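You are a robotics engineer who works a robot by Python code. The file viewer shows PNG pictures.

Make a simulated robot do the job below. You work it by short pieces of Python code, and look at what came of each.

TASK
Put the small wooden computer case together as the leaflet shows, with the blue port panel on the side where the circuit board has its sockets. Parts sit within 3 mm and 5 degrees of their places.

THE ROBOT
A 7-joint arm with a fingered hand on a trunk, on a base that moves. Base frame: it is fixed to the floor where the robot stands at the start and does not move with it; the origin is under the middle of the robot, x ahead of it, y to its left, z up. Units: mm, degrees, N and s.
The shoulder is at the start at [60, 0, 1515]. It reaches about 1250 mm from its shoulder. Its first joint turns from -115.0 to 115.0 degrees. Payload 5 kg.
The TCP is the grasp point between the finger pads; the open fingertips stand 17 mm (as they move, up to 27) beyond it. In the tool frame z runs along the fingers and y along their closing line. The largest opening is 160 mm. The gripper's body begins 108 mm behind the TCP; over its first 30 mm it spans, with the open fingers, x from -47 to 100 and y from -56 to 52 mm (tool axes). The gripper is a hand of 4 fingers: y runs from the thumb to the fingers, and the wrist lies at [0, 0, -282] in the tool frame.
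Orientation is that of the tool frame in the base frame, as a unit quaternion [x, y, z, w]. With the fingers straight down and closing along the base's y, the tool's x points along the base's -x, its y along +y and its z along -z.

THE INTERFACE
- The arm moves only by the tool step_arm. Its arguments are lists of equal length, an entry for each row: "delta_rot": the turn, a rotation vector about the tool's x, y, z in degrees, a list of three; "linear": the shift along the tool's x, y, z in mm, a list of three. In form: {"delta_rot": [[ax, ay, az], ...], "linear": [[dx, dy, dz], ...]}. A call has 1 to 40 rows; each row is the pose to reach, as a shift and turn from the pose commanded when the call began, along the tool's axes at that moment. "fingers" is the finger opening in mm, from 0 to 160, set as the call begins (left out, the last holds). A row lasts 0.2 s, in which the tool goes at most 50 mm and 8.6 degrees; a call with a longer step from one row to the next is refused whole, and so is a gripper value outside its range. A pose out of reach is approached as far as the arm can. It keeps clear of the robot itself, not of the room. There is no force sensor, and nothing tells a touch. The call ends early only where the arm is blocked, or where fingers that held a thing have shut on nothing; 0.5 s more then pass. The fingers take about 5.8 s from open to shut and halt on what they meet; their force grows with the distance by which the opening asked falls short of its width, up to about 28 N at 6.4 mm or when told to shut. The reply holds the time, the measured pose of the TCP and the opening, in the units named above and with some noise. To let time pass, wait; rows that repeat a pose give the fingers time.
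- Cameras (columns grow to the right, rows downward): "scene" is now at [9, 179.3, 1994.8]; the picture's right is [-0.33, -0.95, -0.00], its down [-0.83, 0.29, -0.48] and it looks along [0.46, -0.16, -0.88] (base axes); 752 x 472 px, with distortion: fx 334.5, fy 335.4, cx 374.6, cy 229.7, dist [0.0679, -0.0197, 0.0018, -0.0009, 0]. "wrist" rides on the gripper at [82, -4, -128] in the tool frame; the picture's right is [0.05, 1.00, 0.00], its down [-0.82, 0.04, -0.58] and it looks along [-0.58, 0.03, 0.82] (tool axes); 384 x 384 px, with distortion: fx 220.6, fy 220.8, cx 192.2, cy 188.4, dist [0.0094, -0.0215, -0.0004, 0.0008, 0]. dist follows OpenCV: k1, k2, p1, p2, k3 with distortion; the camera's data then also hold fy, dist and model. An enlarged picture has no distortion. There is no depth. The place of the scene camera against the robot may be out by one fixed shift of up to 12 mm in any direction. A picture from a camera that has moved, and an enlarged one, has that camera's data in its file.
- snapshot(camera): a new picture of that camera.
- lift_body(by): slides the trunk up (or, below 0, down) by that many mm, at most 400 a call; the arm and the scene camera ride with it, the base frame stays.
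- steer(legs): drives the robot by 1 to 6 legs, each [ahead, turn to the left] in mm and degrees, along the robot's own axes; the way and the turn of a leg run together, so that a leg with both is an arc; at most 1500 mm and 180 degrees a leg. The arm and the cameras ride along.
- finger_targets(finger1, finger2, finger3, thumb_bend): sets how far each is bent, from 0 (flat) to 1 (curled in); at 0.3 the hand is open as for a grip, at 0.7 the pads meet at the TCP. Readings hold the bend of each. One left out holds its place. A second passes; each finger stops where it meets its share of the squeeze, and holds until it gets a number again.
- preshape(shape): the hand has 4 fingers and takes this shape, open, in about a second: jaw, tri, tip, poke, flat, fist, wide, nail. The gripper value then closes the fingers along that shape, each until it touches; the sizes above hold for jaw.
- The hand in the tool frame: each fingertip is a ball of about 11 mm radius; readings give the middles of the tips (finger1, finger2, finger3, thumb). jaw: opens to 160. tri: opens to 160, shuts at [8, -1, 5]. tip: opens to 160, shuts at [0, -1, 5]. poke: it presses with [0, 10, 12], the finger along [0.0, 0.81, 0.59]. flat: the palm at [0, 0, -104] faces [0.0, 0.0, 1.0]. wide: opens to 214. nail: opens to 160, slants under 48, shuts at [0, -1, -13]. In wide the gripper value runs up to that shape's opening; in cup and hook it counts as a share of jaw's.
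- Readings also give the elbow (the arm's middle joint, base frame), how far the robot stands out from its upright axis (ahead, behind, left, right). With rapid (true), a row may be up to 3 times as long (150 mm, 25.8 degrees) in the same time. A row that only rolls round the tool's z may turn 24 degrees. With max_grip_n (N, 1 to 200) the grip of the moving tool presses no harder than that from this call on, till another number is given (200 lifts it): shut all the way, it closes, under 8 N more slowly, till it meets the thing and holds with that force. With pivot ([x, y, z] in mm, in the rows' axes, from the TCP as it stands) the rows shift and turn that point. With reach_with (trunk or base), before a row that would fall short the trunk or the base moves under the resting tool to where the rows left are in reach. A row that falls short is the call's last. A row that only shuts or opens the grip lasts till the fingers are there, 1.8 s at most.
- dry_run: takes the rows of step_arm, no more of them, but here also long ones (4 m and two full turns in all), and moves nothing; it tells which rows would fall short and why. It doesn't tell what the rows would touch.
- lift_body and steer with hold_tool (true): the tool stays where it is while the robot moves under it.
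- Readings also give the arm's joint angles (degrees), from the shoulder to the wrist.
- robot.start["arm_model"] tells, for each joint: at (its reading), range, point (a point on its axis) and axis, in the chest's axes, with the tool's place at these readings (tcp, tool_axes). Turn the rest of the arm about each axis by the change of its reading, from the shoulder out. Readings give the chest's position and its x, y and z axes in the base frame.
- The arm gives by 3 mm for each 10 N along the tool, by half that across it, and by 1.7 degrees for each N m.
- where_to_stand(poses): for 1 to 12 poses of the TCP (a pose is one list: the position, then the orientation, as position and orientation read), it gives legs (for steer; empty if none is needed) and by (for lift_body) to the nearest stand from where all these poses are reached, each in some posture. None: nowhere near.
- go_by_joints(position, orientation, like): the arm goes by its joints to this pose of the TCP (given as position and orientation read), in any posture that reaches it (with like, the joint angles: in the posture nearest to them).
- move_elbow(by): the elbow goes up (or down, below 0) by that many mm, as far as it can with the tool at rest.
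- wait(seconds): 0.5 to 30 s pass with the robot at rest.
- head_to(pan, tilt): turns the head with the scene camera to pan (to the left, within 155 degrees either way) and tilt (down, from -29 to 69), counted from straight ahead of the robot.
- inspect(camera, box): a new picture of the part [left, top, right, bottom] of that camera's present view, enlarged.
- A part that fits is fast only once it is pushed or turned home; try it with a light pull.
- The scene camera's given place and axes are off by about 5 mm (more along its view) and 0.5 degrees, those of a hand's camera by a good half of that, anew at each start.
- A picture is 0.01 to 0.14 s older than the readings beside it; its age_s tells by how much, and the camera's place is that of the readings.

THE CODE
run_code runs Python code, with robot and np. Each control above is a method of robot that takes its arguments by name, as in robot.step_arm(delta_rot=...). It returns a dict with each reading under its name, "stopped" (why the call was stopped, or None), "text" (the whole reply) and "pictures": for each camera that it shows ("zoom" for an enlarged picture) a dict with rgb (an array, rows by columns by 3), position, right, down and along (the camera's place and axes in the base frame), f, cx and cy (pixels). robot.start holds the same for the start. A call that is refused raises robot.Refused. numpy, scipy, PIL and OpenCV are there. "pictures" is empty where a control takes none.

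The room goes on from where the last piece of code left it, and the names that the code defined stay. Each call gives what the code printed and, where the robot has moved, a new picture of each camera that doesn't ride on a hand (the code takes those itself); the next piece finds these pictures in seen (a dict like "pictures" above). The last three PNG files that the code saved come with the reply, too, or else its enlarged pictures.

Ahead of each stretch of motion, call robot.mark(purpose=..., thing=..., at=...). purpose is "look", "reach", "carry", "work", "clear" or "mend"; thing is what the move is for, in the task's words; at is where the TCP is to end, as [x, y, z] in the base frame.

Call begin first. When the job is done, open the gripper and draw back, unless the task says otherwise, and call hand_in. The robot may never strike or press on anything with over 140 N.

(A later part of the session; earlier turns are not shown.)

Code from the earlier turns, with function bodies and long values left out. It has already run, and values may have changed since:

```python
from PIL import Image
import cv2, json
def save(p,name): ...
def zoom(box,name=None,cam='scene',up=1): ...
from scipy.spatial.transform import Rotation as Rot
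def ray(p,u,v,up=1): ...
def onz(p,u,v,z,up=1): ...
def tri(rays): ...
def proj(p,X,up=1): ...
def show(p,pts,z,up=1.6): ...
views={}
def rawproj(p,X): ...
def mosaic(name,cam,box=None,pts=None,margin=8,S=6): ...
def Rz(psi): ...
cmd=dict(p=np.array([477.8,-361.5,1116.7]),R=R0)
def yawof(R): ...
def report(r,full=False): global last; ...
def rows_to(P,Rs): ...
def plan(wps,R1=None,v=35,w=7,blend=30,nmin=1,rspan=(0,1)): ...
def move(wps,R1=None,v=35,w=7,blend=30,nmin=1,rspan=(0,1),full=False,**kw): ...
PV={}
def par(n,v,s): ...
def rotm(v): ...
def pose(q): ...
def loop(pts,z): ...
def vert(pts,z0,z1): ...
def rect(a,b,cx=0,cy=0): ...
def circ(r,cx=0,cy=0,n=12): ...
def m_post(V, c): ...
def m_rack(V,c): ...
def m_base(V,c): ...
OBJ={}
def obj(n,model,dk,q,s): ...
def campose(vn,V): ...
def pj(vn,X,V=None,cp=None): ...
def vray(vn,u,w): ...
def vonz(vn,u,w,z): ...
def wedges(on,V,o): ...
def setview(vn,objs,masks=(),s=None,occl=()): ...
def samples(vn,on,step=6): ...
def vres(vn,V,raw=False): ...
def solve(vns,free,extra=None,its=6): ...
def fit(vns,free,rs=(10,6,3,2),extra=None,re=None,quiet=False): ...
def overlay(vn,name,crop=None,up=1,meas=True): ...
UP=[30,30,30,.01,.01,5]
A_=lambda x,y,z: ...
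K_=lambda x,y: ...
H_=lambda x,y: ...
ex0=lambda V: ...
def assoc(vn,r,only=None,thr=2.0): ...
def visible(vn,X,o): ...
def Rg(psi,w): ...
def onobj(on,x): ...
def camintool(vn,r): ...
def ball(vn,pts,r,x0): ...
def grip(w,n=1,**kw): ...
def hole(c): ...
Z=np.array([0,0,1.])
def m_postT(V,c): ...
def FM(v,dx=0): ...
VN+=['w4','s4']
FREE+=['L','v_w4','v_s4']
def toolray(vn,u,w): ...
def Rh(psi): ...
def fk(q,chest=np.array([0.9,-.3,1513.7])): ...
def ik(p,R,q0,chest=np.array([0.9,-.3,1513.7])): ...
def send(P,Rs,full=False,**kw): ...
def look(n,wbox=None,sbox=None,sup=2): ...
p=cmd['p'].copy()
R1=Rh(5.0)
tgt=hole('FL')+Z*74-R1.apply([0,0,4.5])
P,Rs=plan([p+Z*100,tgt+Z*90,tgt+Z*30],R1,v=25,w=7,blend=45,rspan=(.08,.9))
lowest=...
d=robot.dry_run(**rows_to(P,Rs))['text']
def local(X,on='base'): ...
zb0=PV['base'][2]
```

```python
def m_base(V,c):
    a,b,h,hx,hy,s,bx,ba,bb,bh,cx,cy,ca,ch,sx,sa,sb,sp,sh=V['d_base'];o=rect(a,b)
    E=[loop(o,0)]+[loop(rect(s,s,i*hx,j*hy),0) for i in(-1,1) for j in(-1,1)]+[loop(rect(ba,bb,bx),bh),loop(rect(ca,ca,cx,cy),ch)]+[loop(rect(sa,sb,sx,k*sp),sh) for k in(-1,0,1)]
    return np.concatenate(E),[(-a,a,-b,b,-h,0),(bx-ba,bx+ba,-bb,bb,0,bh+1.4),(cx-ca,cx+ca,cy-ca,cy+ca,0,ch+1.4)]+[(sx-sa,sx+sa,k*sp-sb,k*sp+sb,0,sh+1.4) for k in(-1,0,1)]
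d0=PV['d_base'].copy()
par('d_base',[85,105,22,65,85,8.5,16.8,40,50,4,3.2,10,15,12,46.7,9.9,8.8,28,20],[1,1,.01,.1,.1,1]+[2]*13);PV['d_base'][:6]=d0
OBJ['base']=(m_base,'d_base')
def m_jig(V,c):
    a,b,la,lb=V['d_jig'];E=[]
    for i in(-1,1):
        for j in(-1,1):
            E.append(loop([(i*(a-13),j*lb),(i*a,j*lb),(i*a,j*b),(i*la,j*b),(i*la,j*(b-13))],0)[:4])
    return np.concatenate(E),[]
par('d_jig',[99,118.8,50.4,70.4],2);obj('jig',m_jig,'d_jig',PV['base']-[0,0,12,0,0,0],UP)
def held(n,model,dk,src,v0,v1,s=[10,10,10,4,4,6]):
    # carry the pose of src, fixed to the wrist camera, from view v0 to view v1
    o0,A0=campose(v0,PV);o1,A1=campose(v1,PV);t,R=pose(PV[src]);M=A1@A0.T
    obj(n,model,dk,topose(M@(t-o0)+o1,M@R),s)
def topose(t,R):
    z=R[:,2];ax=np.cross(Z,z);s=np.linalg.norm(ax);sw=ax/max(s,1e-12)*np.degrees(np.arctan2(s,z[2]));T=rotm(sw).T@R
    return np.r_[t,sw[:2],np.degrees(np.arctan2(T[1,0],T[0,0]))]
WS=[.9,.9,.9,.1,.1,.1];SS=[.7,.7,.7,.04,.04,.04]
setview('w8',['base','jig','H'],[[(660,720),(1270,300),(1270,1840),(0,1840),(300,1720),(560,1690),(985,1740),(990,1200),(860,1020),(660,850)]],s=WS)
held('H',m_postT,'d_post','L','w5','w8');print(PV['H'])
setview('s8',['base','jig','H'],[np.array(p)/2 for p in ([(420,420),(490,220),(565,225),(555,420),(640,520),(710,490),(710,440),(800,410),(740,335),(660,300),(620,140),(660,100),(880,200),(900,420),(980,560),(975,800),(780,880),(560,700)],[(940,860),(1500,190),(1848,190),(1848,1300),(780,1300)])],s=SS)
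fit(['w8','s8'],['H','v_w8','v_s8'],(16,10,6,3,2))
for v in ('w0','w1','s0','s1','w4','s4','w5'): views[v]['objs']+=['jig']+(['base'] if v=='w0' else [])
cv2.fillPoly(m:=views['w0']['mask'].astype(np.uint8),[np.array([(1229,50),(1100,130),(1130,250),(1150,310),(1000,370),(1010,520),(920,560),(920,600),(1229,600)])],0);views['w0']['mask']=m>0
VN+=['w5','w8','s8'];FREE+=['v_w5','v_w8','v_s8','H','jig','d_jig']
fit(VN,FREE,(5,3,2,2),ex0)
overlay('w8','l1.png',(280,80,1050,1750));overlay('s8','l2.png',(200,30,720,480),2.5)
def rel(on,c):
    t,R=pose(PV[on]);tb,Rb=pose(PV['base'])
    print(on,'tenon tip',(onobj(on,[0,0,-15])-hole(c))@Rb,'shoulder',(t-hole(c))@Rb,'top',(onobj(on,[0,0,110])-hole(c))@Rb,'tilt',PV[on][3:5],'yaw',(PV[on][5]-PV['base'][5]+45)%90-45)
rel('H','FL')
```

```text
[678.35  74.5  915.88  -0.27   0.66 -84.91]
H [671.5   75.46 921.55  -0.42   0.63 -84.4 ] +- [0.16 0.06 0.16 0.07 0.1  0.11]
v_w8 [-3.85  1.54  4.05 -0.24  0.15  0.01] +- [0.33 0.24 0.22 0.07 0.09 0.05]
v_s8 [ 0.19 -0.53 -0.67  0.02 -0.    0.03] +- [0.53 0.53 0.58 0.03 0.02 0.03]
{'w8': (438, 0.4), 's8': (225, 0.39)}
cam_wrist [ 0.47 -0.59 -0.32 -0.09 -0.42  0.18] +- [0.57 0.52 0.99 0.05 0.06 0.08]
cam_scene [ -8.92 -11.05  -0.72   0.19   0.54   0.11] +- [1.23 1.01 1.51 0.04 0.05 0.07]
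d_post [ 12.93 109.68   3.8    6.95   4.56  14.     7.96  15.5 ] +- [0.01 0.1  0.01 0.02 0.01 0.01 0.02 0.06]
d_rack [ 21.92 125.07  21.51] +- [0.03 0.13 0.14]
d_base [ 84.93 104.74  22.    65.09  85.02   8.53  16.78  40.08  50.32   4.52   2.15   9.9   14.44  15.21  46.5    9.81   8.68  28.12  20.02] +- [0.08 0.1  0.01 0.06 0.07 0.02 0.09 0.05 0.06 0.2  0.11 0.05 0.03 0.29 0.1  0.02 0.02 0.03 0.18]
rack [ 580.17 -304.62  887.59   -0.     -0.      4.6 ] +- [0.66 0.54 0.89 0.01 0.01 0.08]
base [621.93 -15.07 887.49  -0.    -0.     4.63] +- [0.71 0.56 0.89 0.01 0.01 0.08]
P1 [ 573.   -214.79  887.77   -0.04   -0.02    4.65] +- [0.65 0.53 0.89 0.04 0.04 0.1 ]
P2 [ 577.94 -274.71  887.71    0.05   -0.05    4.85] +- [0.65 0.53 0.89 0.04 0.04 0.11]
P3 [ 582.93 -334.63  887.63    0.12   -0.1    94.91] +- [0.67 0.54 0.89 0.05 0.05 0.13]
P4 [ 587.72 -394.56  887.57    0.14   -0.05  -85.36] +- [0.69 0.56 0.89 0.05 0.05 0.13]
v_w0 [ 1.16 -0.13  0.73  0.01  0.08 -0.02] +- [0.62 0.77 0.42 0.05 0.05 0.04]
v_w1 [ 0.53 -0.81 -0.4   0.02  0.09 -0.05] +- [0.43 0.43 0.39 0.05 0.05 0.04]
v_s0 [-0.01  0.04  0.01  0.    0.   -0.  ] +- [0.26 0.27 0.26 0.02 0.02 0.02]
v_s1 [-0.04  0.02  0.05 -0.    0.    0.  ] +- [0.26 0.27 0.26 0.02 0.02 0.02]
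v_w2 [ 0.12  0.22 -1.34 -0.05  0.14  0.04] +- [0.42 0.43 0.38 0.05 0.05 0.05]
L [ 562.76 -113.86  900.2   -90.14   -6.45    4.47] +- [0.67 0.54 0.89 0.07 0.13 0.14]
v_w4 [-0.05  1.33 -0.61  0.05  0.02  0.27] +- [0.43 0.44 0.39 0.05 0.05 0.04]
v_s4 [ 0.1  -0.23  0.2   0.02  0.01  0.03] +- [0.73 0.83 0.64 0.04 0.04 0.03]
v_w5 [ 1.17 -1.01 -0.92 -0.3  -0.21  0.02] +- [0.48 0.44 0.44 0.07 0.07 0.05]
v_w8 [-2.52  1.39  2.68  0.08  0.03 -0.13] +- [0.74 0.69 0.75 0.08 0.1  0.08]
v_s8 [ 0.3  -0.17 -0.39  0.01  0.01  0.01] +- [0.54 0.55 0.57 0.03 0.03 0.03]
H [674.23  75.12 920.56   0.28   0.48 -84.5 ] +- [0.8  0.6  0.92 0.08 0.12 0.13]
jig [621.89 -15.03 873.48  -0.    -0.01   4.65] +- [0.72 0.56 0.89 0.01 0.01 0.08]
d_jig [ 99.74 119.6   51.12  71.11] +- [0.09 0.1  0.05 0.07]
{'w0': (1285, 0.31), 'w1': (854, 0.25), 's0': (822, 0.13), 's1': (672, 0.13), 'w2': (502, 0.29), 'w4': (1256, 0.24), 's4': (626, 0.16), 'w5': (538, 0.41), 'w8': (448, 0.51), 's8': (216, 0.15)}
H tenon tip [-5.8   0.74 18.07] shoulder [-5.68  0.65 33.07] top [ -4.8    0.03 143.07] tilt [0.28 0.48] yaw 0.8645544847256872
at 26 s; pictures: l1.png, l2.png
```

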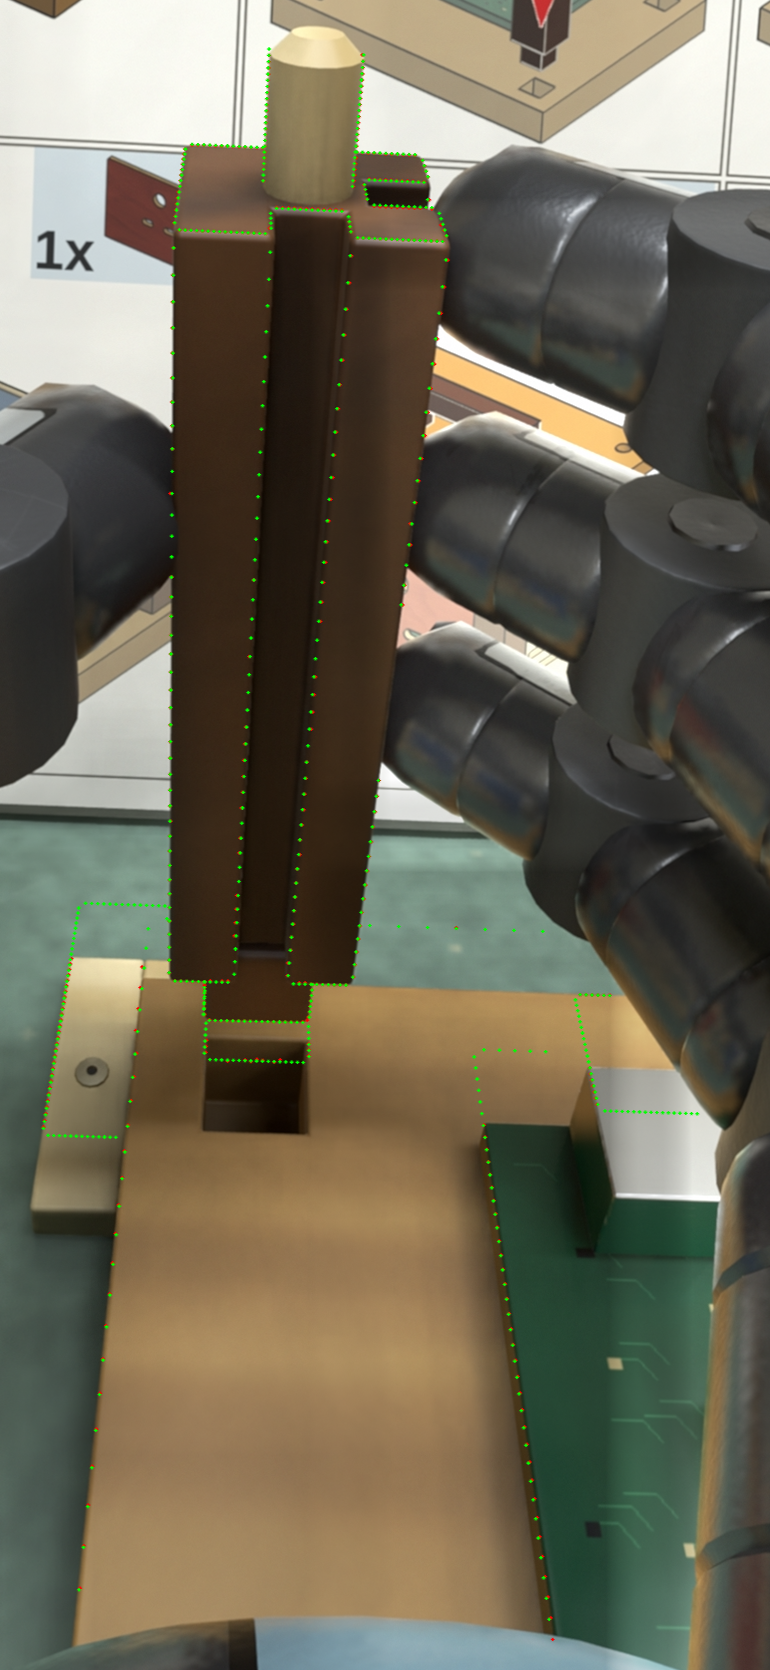

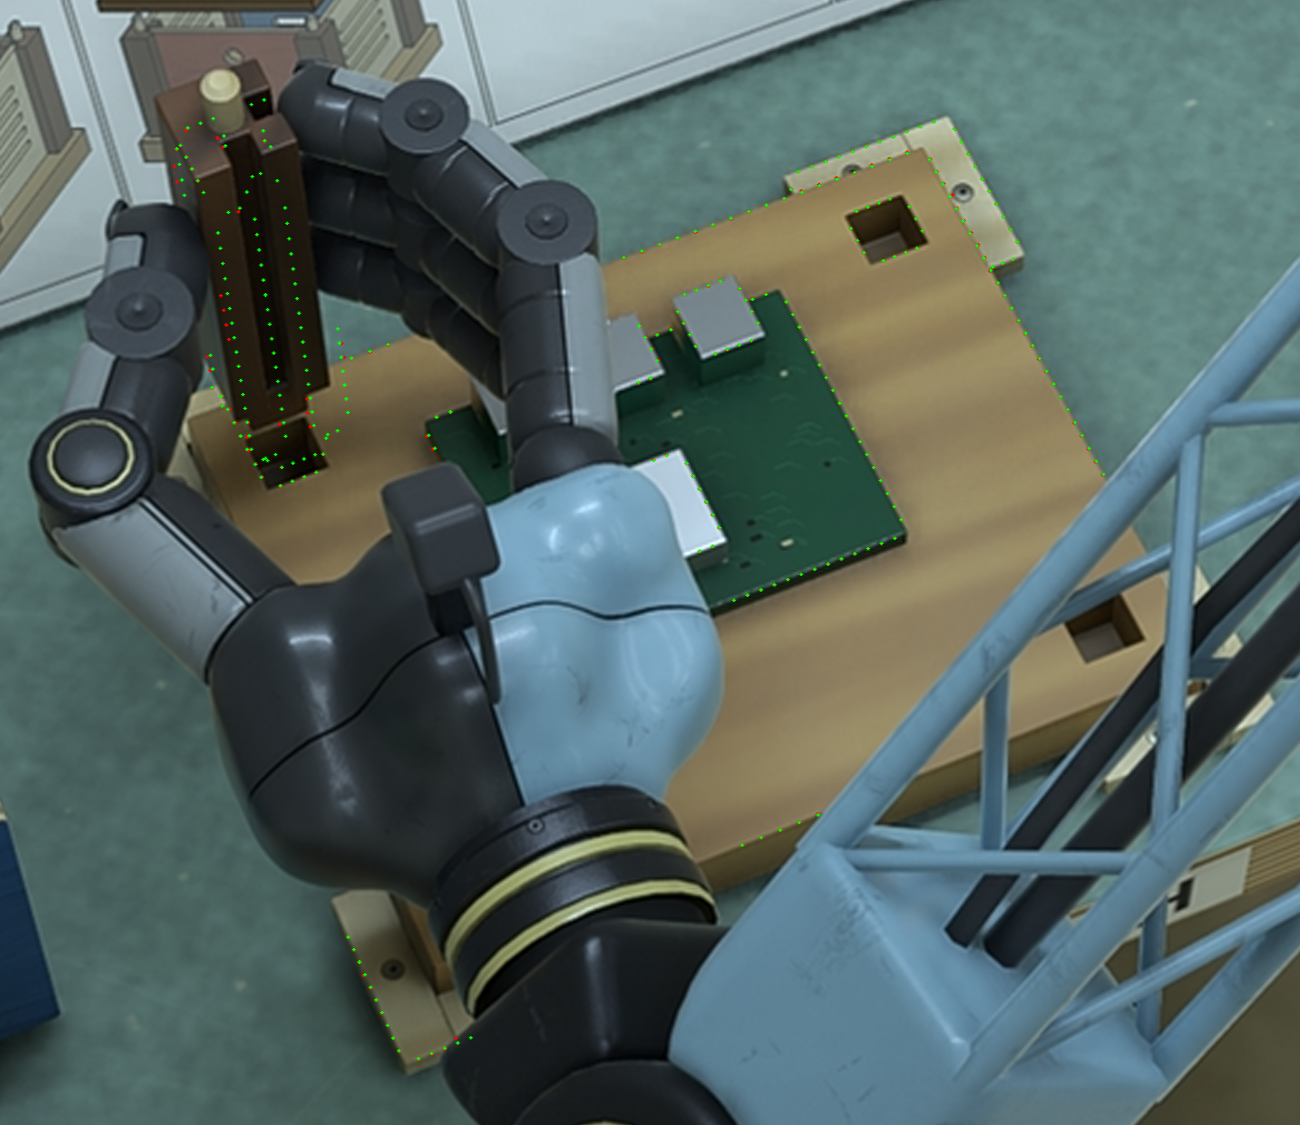

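```python
def seed(d,free,vns=None,extra=None):
    for vn,pts in d.items(): views[vn]['meas']={};views[vn]['pts']=[(a,b,c,1) for a,b,c in pts]
    solve(vns or list(d),free,extra,14)
    for vn in d: print(vn,vres(vn,PV));views[vn]['pts']=[]
PV['v_w8'][:]=0
seed({'w8':[('base',(56.5,93.5,0),(483,1211)),('base',(56.5,76.5,0),(589,1214)),('base',(73.5,76.5,0),(587,1121)),('base',(85,105,0),(422,1058)),('jig',(51.1,119.6,0),(311,1289)),('base',(36.7,36.8,20),(893,1277)),
 ('H',(-13,-13,110),(453,315)),('H',(13,-13,110),(729,323)),('H',(-13,-13,0),(449,1060)),('H',(13,-13,0),(633,1063)),('H',(-13,13,110),(466,225))],
 's8':[('H',(-13,-13,110),(552/2,182/2)),('H',(13,-13,0),(663/2,369/2)),('base',(65,-85,0),(1109/2,243/2)),('base',(65,85,0),(630/2,421/2))]},FREE,VN,ex0)
fit(VN,FREE,(4,3,2,2),ex0)
overlay('w8','l1.png',(280,80,1050,1750));overlay('s8','l2.png',(200,30,720,480),2.5);overlay('w5','l3.png',(280,150,1050,1438))
rel('H','FL')
```

```text
w8 [-2.29  0.91  0.51  1.29  0.62 -0.42  0.27 -0.63  0.94  0.   -0.16 -0.45  1.22 -2.72 -1.    0.92  0.77 -0.34 -0.72  0.46 -0.23  1.41]
s8 [ 0.45  5.74  0.39 -2.71 -0.14 -1.47 -0.89 -1.33]
cam_wrist [-1.23 -2.98  4.75 -0.04 -0.32 -0.08] +- [0.56 0.5  0.96 0.05 0.05 0.07]
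cam_scene [-5.05 -7.56  2.7   0.17  0.42 -0.11] +- [1.16 0.94 1.47 0.04 0.05 0.07]
d_post [ 12.92 109.66   3.77   6.95   4.55  14.     7.97  15.59] +- [0.01 0.1  0.01 0.02 0.01 0.01 0.02 0.06]
d_rack [ 21.91 124.99  21.56] +- [0.03 0.13 0.11]
d_base [ 84.91 104.76  22.    65.06  84.99   8.5   17.15  40.2   50.5    3.82   2.18   9.87  14.44  15.2   46.19   9.8    8.65  28.04  20.7 ] +- [0.08 0.09 0.01 0.06 0.07 0.02 0.1  0.05 0.06 0.2  0.11 0.05 0.03 0.29 0.09 0.02 0.02 0.03 0.15]
rack [ 579.22 -305.27  882.62   -0.     -0.      4.86] +- [0.65 0.54 0.86 0.01 0.01 0.08]
base [619.69 -15.59 882.51  -0.01  -0.     4.88] +- [0.7  0.56 0.86 0.01 0.01 0.08]
P1 [ 571.65 -215.52  882.8    -0.01    0.01    4.9 ] +- [0.65 0.53 0.86 0.04 0.04 0.1 ]
P2 [ 576.85 -275.4   882.73    0.07   -0.01    5.1 ] +- [0.65 0.53 0.86 0.04 0.04 0.11]
P3 [ 582.1  -335.27  882.66    0.13   -0.07   95.16] +- [0.66 0.54 0.86 0.05 0.05 0.13]
P4 [ 587.18 -395.13  882.59    0.15   -0.02  -85.09] +- [0.68 0.56 0.87 0.05 0.05 0.13]
v_w0 [-0.18 -0.07  1.18  0.09  0.08 -0.03] +- [0.62 0.77 0.42 0.05 0.05 0.04]
v_w1 [ 0.51 -0.58  0.13  0.01  0.05 -0.07] +- [0.43 0.43 0.38 0.04 0.05 0.04]
v_s0 [ 0.01  0.02 -0.02  0.    0.   -0.  ] +- [0.26 0.27 0.26 0.02 0.02 0.02]
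v_s1 [-0.03  0.02  0.05 -0.    0.   -0.  ] +- [0.26 0.27 0.26 0.02 0.02 0.02]
v_w2 [-0.11  0.36 -0.73 -0.03  0.11  0.02] +- [0.42 0.43 0.38 0.05 0.05 0.04]
L [ 561.   -114.66  895.14  -90.05   -6.86    4.67] +- [0.66 0.54 0.86 0.07 0.12 0.13]
v_w4 [-0.85  1.45  0.06  0.05 -0.02  0.25] +- [0.43 0.44 0.39 0.05 0.05 0.04]
v_s4 [-0.01 -0.26  0.4   0.03  0.01  0.03] +- [0.72 0.83 0.64 0.04 0.04 0.03]
v_w5 [ 0.46 -0.7  -0.75 -0.41 -0.2  -0.  ] +- [0.47 0.44 0.42 0.06 0.07 0.05]
v_w8 [ 0.77  0.51  0.11 -0.01 -0.04  0.11] +- [0.72 0.68 0.73 0.07 0.07 0.07]
v_s8 [ 0.19 -0.08 -0.35  0.01  0.    0.01] +- [0.53 0.54 0.54 0.03 0.03 0.03]
H [683.18  76.08 917.32  -0.04  -0.11 -84.08] +- [0.77 0.6  0.86 0.06 0.07 0.11]
jig [619.62 -15.53 868.57   0.    -0.     4.91] +- [0.71 0.56 0.86 0.01 0.01 0.08]
d_jig [ 99.7  119.64  51.12  71.14] +- [0.09 0.1  0.05 0.07]
{'w0': (1285, 0.31), 'w1': (853, 0.25), 's0': (823, 0.14), 's1': (671, 0.14), 'w2': (502, 0.28), 'w4': (1255, 0.27), 's4': (627, 0.16), 'w5': (538, 0.31), 'w8': (595, 0.31), 's8': (284, 0.14)}
H tenon tip [ 6.02  0.93 19.82] shoulder [ 5.99  0.94 34.82] top [  5.78   1.02 144.82] tilt [-0.04 -0.11] yaw 1.0457482003914151
at 26 s; pictures: l1.png, l2.png, l3.png
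```

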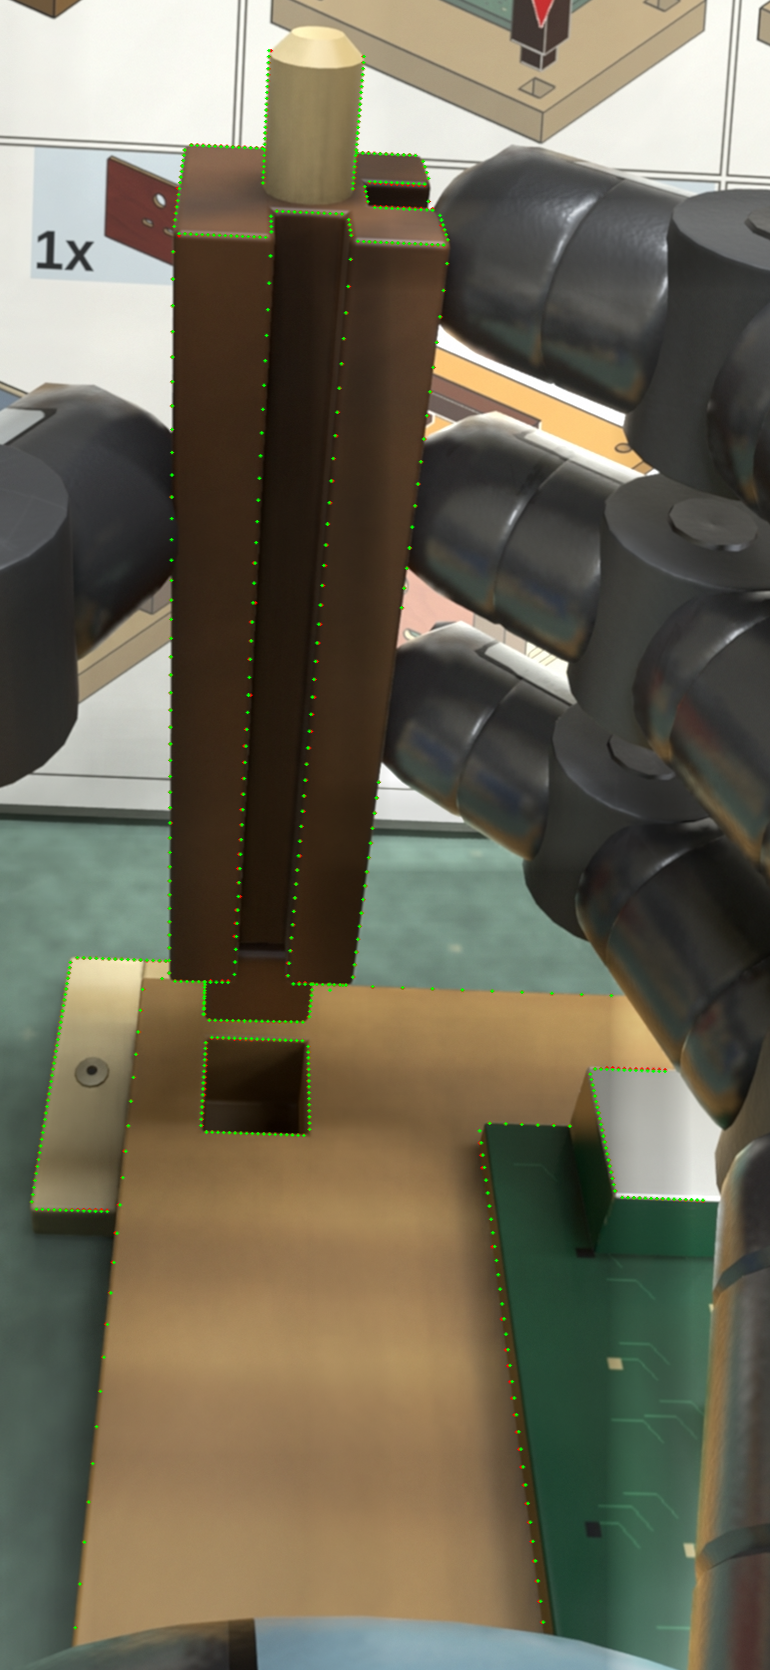

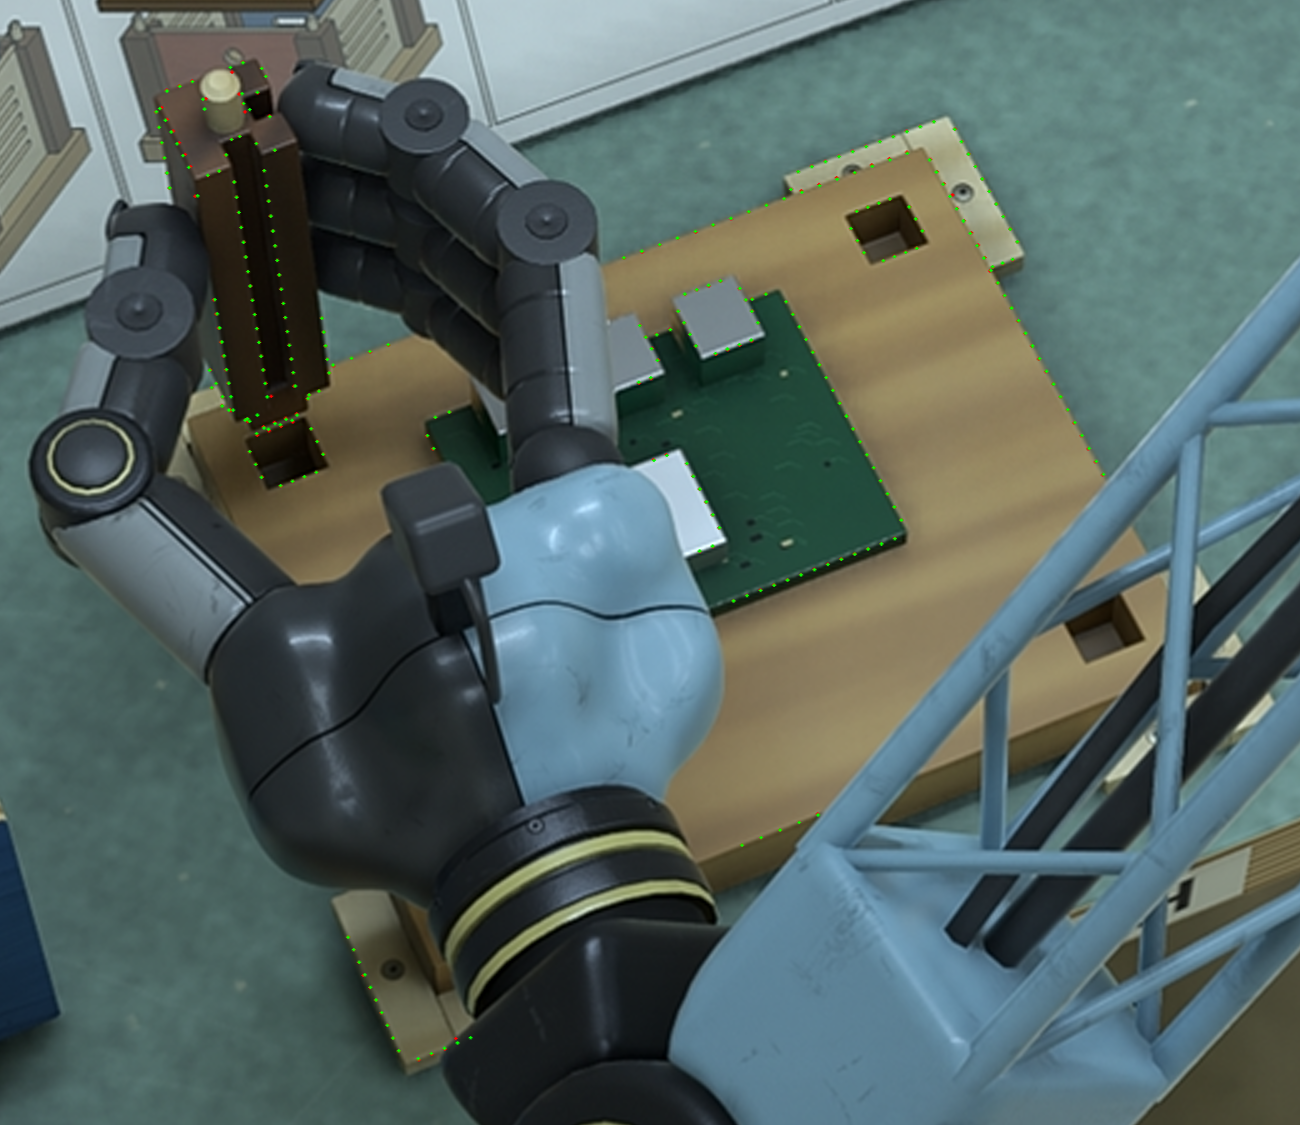

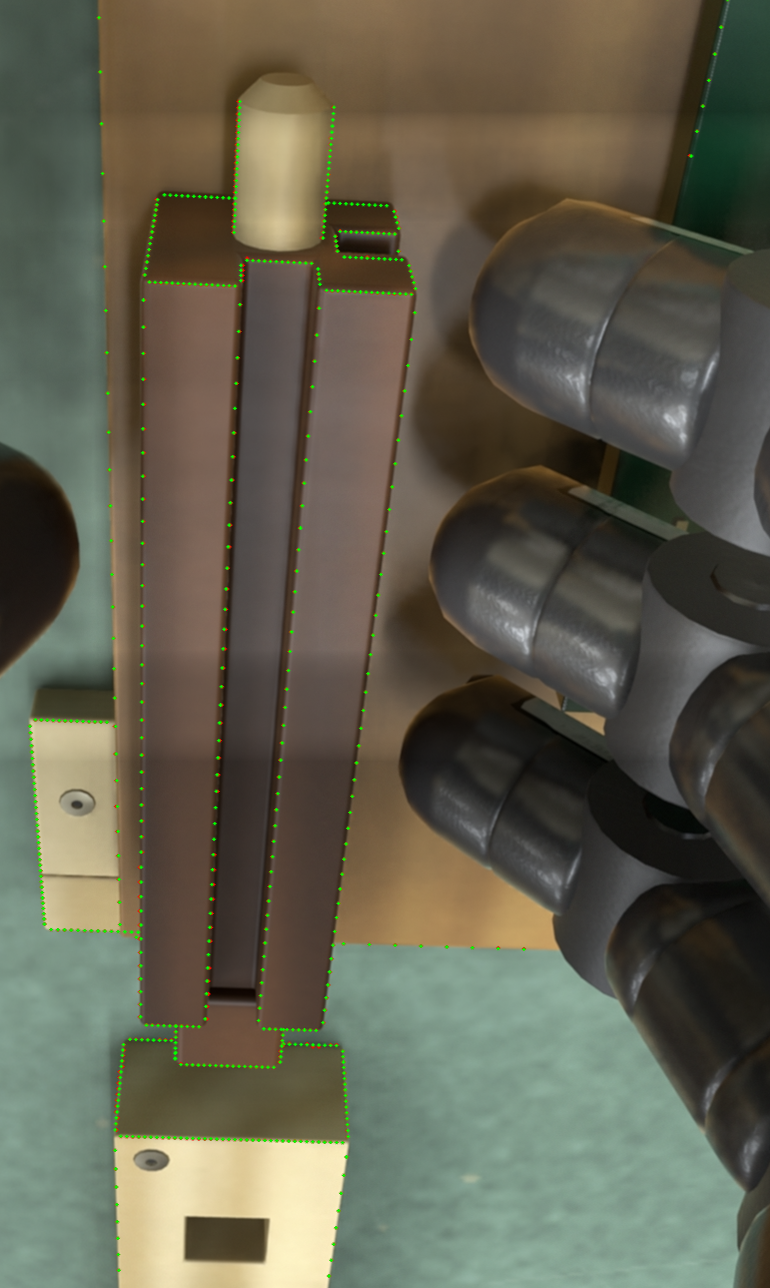

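```python
def goal(on,t_des,yaw_des,R_des=None):
    t,R=pose(PV[on]);D=Rot.from_matrix((rotm([0,0,yaw_des]) if R_des is None else R_des)@R.T)
    return t_des+D.apply(cmd['p']-t),D*cmd['R']
YAW={'NL':0,'NR':90,'FR':180,'FL':-90}
def copyview(vn,src,objs,s=None,shift=(0,0)):
    setview(vn,objs,s=s or (WS if views[vn]['cam']=='wrist' else SS));a,b=views[src],views[vn]
    M=np.array([[1,0,b['cx']-a['cx']+shift[0]],[0,1,b['cy']-a['cy']+shift[1]]],float)
    b['mask']&=cv2.warpAffine(a['mask'].astype(np.uint8),M,b['mask'].shape[::-1],flags=cv2.INTER_NEAREST,borderValue=1)>0
p,R=goal('H',hole('FL'),PV['base'][5]+YAW['FL']);print(p)
robot.mark(purpose='carry',thing='first corner post',at=p.tolist())
r=move([p+Z*19],R,v=8)
look('9',[130,80,255,320],[320,192,441,266])
copyview('w9','w8',['base','jig','H9']);copyview('s9','s8',['base','jig','H9'],shift=(8,20));PV['v_w9'][:]=PV['v_w8']
held('H9',m_postT,'d_post','H','w8','w9')
fit(['w9','s9'],['H9','v_w9','v_s9'],(10,6,3,2));rel('H9','FL')
overlay('w9','l1.png',(100,800,700,1400),1.6);overlay('s9','l2.png',(0,0,480,400),2)
```

```text
[666.82  73.45 957.88]
t 27.5 stop None cmd [666.82  73.45 976.88] pos [665.5  73.  976.3] dRot [-0.04  0.05 -0.39] w 24.0
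H9 [676.76  74.44 901.84   0.06  -0.06 -85.26] +- [0.11 0.04 0.13 0.05 0.06 0.1 ]
v_w9 [ 0.52 -0.84 -0.31 -0.07 -0.09  0.05] +- [0.16 0.21 0.18 0.05 0.05 0.05]
v_s9 [ 0.5  -0.58 -0.45  0.02  0.01 -0.04] +- [0.52 0.51 0.53 0.02 0.02 0.03]
{'w9': (490, 0.31), 's9': (268, 0.14)}
H9 tenon tip [-0.53 -0.12  4.35] shoulder [-0.54 -0.14 19.35] top [ -0.67  -0.26 129.35] tilt [ 0.06 -0.06] yaw -0.1395030482347721
at 28 s; pictures: scene, l1.png, l2.png
```

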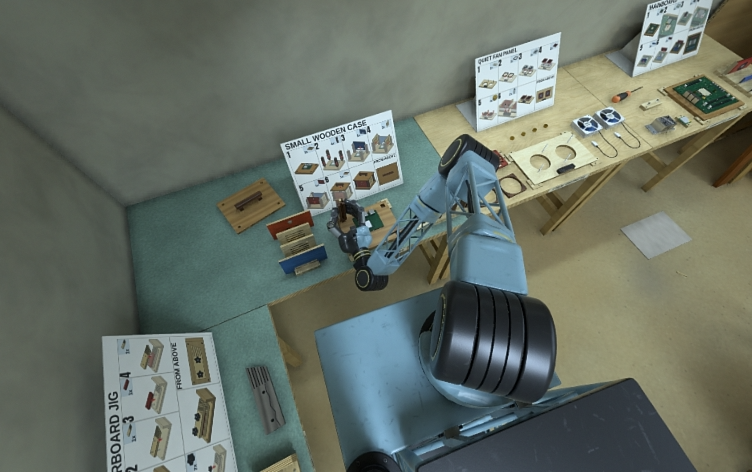

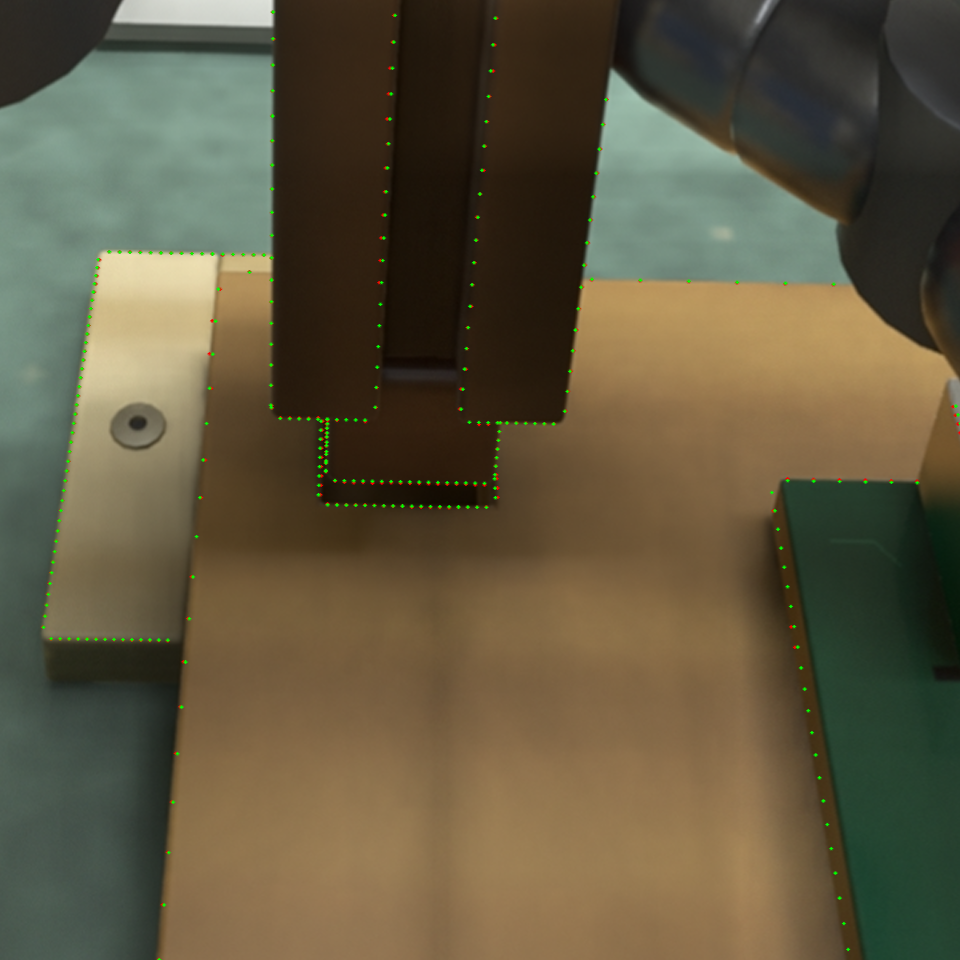

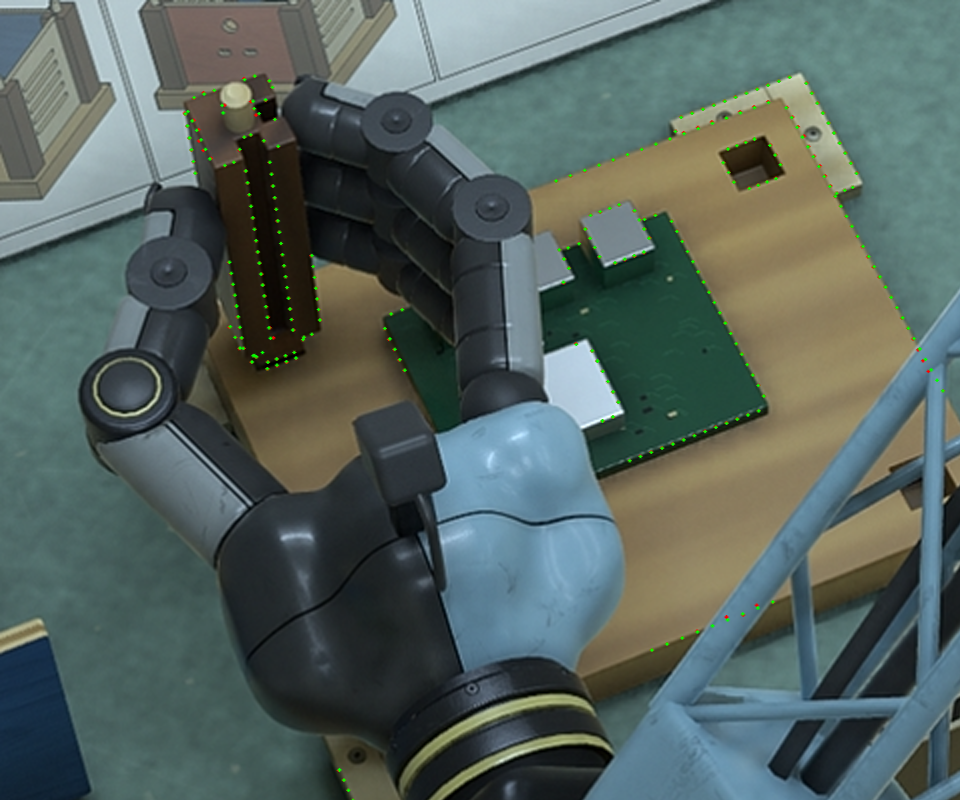

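```python
p,R=goal('H9',hole('FL'),PV['base'][5]+YAW['FL']);print(p)
robot.mark(purpose='work',thing='first corner post',at=p.tolist())
r=send([p+Z*h for h in (18.5,17,15,12.5,10)],[R]*5)
look('10',[130,80,255,320],[320,192,441,266])
copyview('w10','w8',['base','jig','H10']);copyview('s10','s9',['base','jig','H10'],shift=(3,7));PV['v_w10'][:]=PV['v_w9']
held('H10',m_postT,'d_post','H9','w9','w10');q0=PV['H10'].copy()
fit(['w10','s10'],['H10','v_w10','v_s10'],(10,6,3,2));rel('H10','FL')
def incam(on,vn):
    o,A=campose(vn,PV);t,R=pose(PV[on]);return A.T@(t-o),A.T@R
def slip(a,va,b,vb):
    t0,R0_=incam(a,va);t1,R1_=incam(b,vb);A=campose(vb,PV)[1];print('slip in hand',A@(t1-t0),np.degrees(A@Rot.from_matrix(R1_@R0_.T).as_rotvec()))
slip('H9','w9','H10','w10')
overlay('w10','l1.png',(100,100,700,1400),1);overlay('s10','l2.png',(0,0,480,400),2)
```

```text
[667.43  73.69 957.54]
t 29.0 stop None cmd [667.43  73.69 967.54] pos [668.7  72.5 968. ] dRot [ 0.01  0.07 -0.53] w 24.0
H10 [678.21  74.46 893.34   0.38   0.47 -85.23] +- [0.11 0.05 0.12 0.05 0.06 0.11]
v_w10 [ 0.59 -0.08  0.02  0.08 -0.01  0.04] +- [0.17 0.2  0.17 0.05 0.05 0.05]
v_s10 [ 0.28 -0.34 -0.43  0.    0.   -0.02] +- [0.52 0.52 0.53 0.02 0.02 0.03]
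{'w10': (451, 0.41), 's10': (260, 0.13)}
H10 tenon tip [ 0.78 -0.14 -4.16] shoulder [ 0.9  -0.25 10.84] top [  1.74  -1.06 120.84] tilt [0.38 0.47] yaw -0.10912905163374376
slip in hand [-0.75  0.51 -0.06] [0.34 0.54 0.03]
at 29 s; pictures: scene, l1.png, l2.png
```

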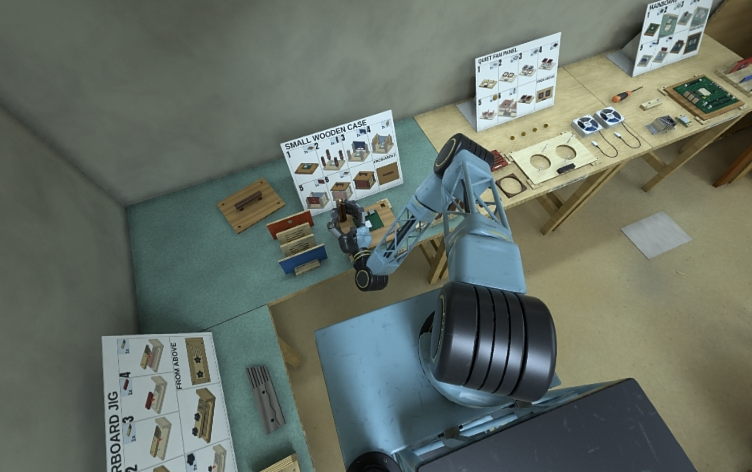

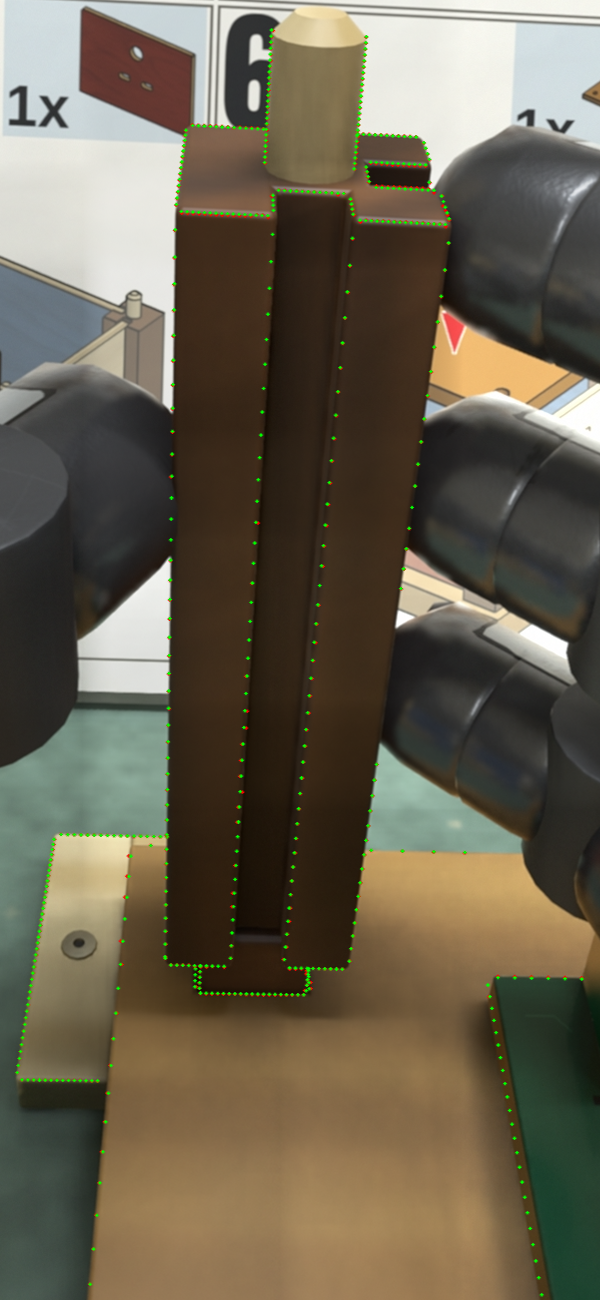

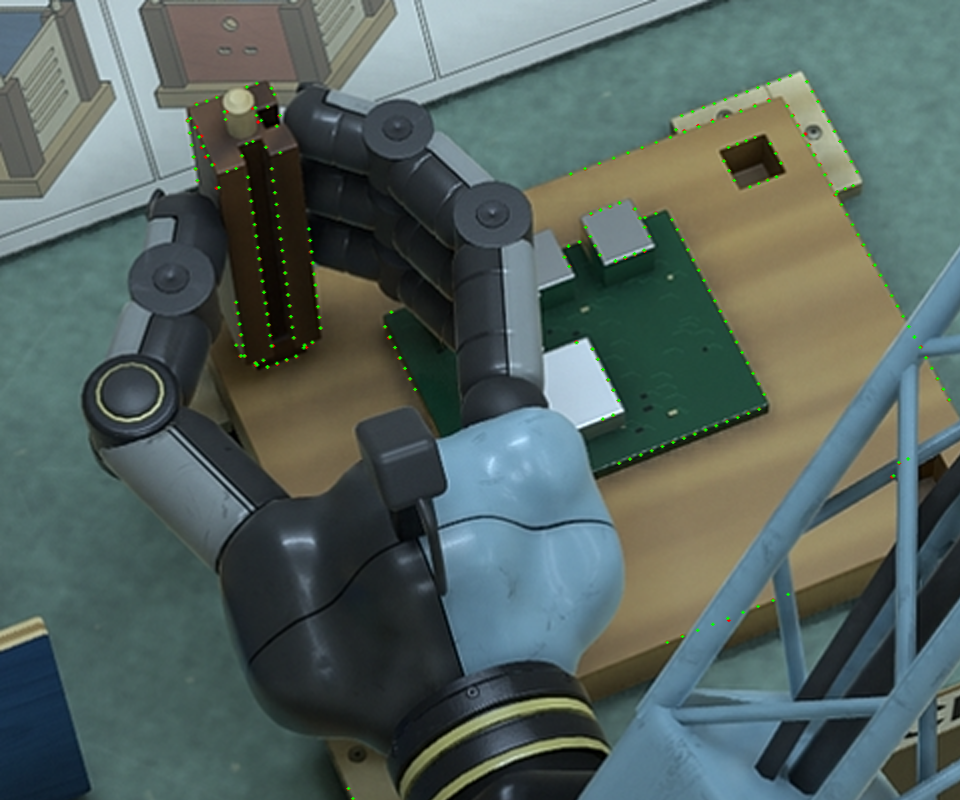

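```python
p=p+[-1.0,0.5,0]
r=send([p+Z*h for h in (8,5,2,-0.5,-2,-3)],[R]*6,full=True)
def track(n,prev,on,model,dk,others,wbox,sbox,rs=(10,6,3,2),dz=0):
    look(n,wbox,sbox);hn='H'+n
    copyview('w'+n,'w'+prev,others+[hn]);PV['v_w'+n][:]=PV['v_w'+prev];vs=['w'+n]
    held(hn,model,dk,on,'w'+prev,'w'+n);PV[hn][2]+=dz
    if sbox:
        sh=pj('s'+prev,PV[hn][:3])[0][0]-pj('s'+prev,PV[on][:3])[0][0]
        copyview('s'+n,'s'+prev,others+[hn],shift=sh);vs.append('s'+n)
    fit(vs,[hn]+['v_'+v for v in vs],rs);slip(on,'w'+prev,hn,'w'+n)
track('11','10','H10',m_postT,'d_post',['base','jig'],[130,80,255,320],[320,192,441,266]);rel('H11','FL')
overlay('w11','l1.png',(100,800,700,1400),1.5);overlay('s11','l2.png',(0,0,480,400),2)
```

```text
t 30.6 stop None cmd [666.43  74.19 954.54] pos [667.   74.  956.6] dRot [ 0.02 -0.17 -0.53] w 24.0
 tips [[30.8, 22.7, 5.9], [0.0, 22.2, 6.4], [-29.6, 22.2, 5.3], [-0.6, -23.3, 4.1]] bend [0.64, 0.64, 0.64, 0.64] 
 J [28.2, 107.6, 24.2, 105.5, -37.1, -103.6, 51.1] elbow [475.9, -205.6, 1326.7] chest [-0.2, -0.5, 1515.5]
H11 [678.52  75.14 881.71   0.24  -0.4  -85.2 ] +- [0.3  0.08 0.27 0.06 0.11 0.12]
v_w11 [ 1.94 -0.54 -1.28  0.19 -0.19 -0.11] +- [0.23 0.22 0.34 0.05 0.07 0.06]
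v_s11 [ 0.17 -0.25 -0.18  0.01 -0.   -0.01] +- [0.52 0.53 0.55 0.03 0.02 0.03]
{'w11': (441, 0.59), 's11': (256, 0.13)}
slip in hand [ 1.06 -0.47  0.65] [-0.3  -0.66  0.13]
H11 tenon tip [  1.37   0.46 -15.79] shoulder [ 1.27  0.4  -0.79] top [  0.46   0.   109.21] tilt [ 0.24 -0.4 ] yaw -0.07422810552444048
at 31 s; pictures: scene, l1.png, l2.png
```

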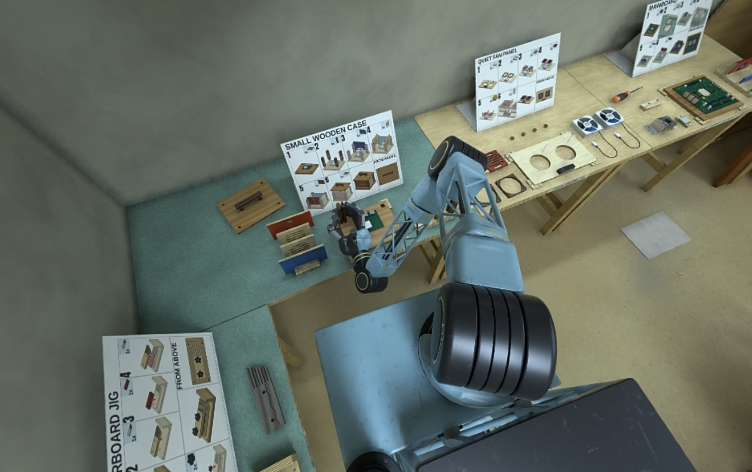

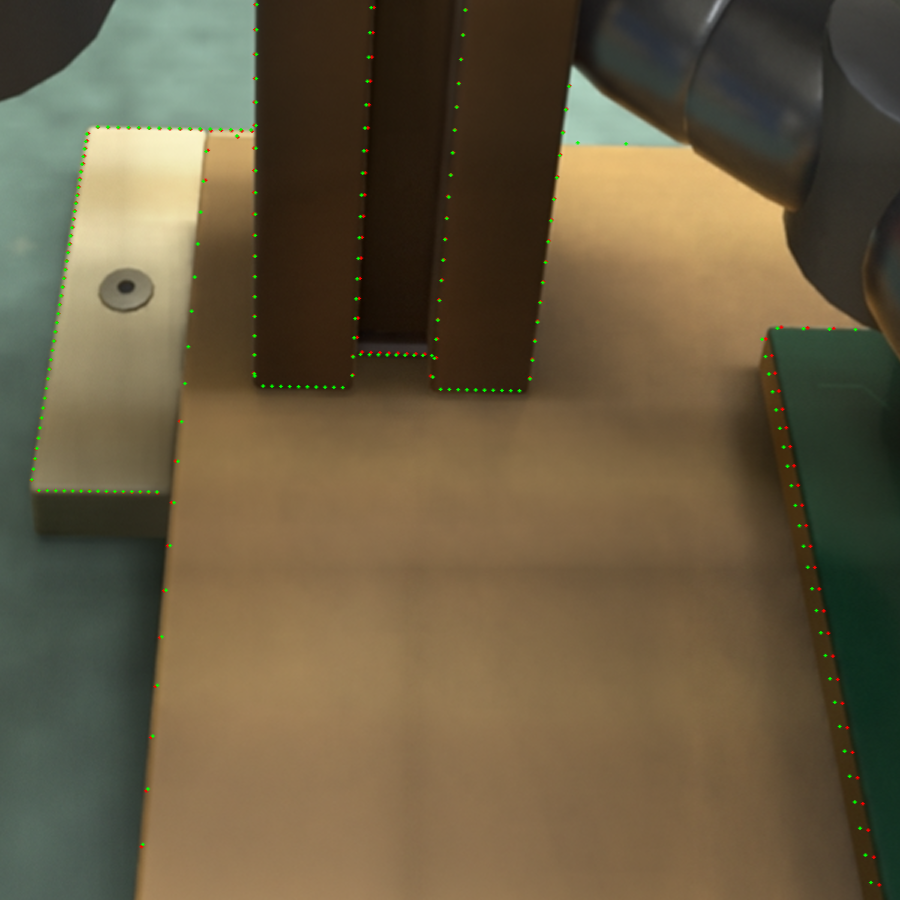

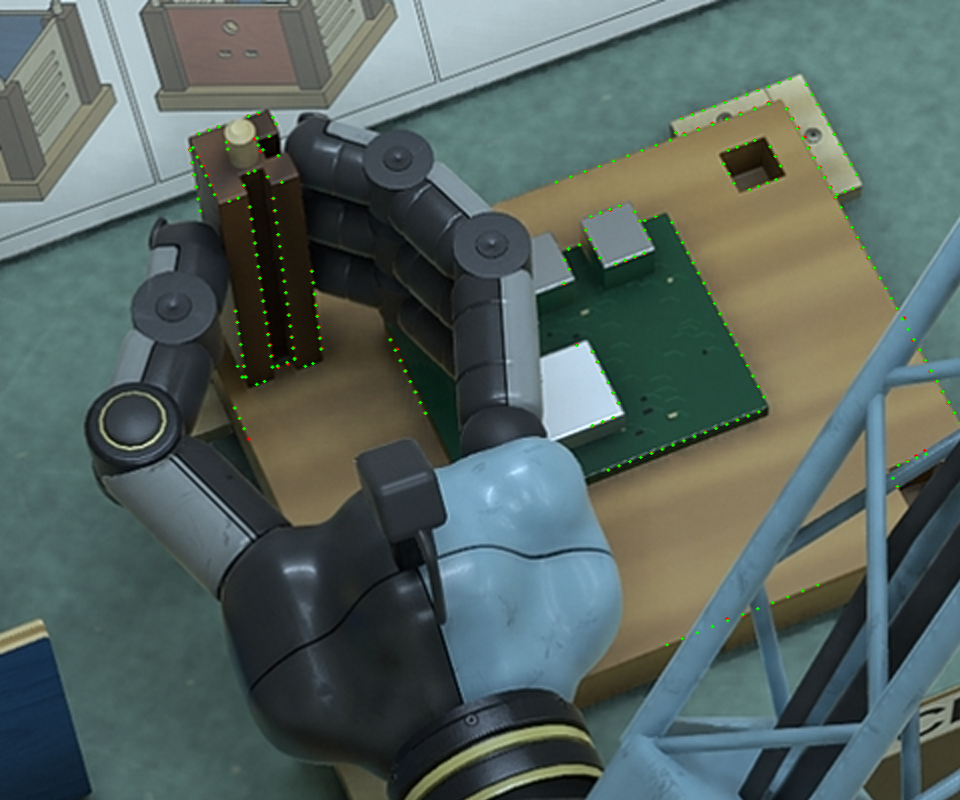

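```python
robot.mark(purpose='work',thing='first corner post',at=(p+Z*2.5).tolist())
r=send([p+Z*h for h in (0,2.5)],[R]*2)
track('12','11','H11',m_postT,'d_post',['base','jig'],[130,80,255,320],[320,192,441,266]);rel('H12','FL')
Image.fromarray(np.hstack([views['w11']['rgb'][800:1300,100:700],views['w12']['rgb'][800:1300,100:700]])).save('l1.png');overlay('s12','l2.png',(0,0,480,400),2)
```

```text
t 31.3 stop None cmd [666.43  74.19 960.04] pos [668.7  73.7 960.7] dRot [ 0.01  0.07 -0.53] w 24.0
H12 [677.86  74.63 886.24   0.07   0.23 -85.3 ] +- [0.17 0.06 0.2  0.06 0.07 0.11]
v_w12 [ 1.04 -0.07 -0.96  0.08 -0.04 -0.01] +- [0.19 0.2  0.26 0.05 0.06 0.05]
v_s12 [ 0.38 -0.36 -0.5   0.03  0.   -0.02] +- [0.52 0.52 0.54 0.03 0.02 0.03]
{'w12': (430, 0.42), 's12': (259, 0.15)}
slip in hand [-0.64  0.07 -0.16] [ 0.01  0.37 -0.08]
H12 tenon tip [  0.51  -0.02 -11.26] shoulder [ 0.57 -0.05  3.74] top [  1.    -0.23 113.74] tilt [0.07 0.23] yaw -0.17196218267017116
at 31 s; pictures: scene, l1.png, l2.png
```

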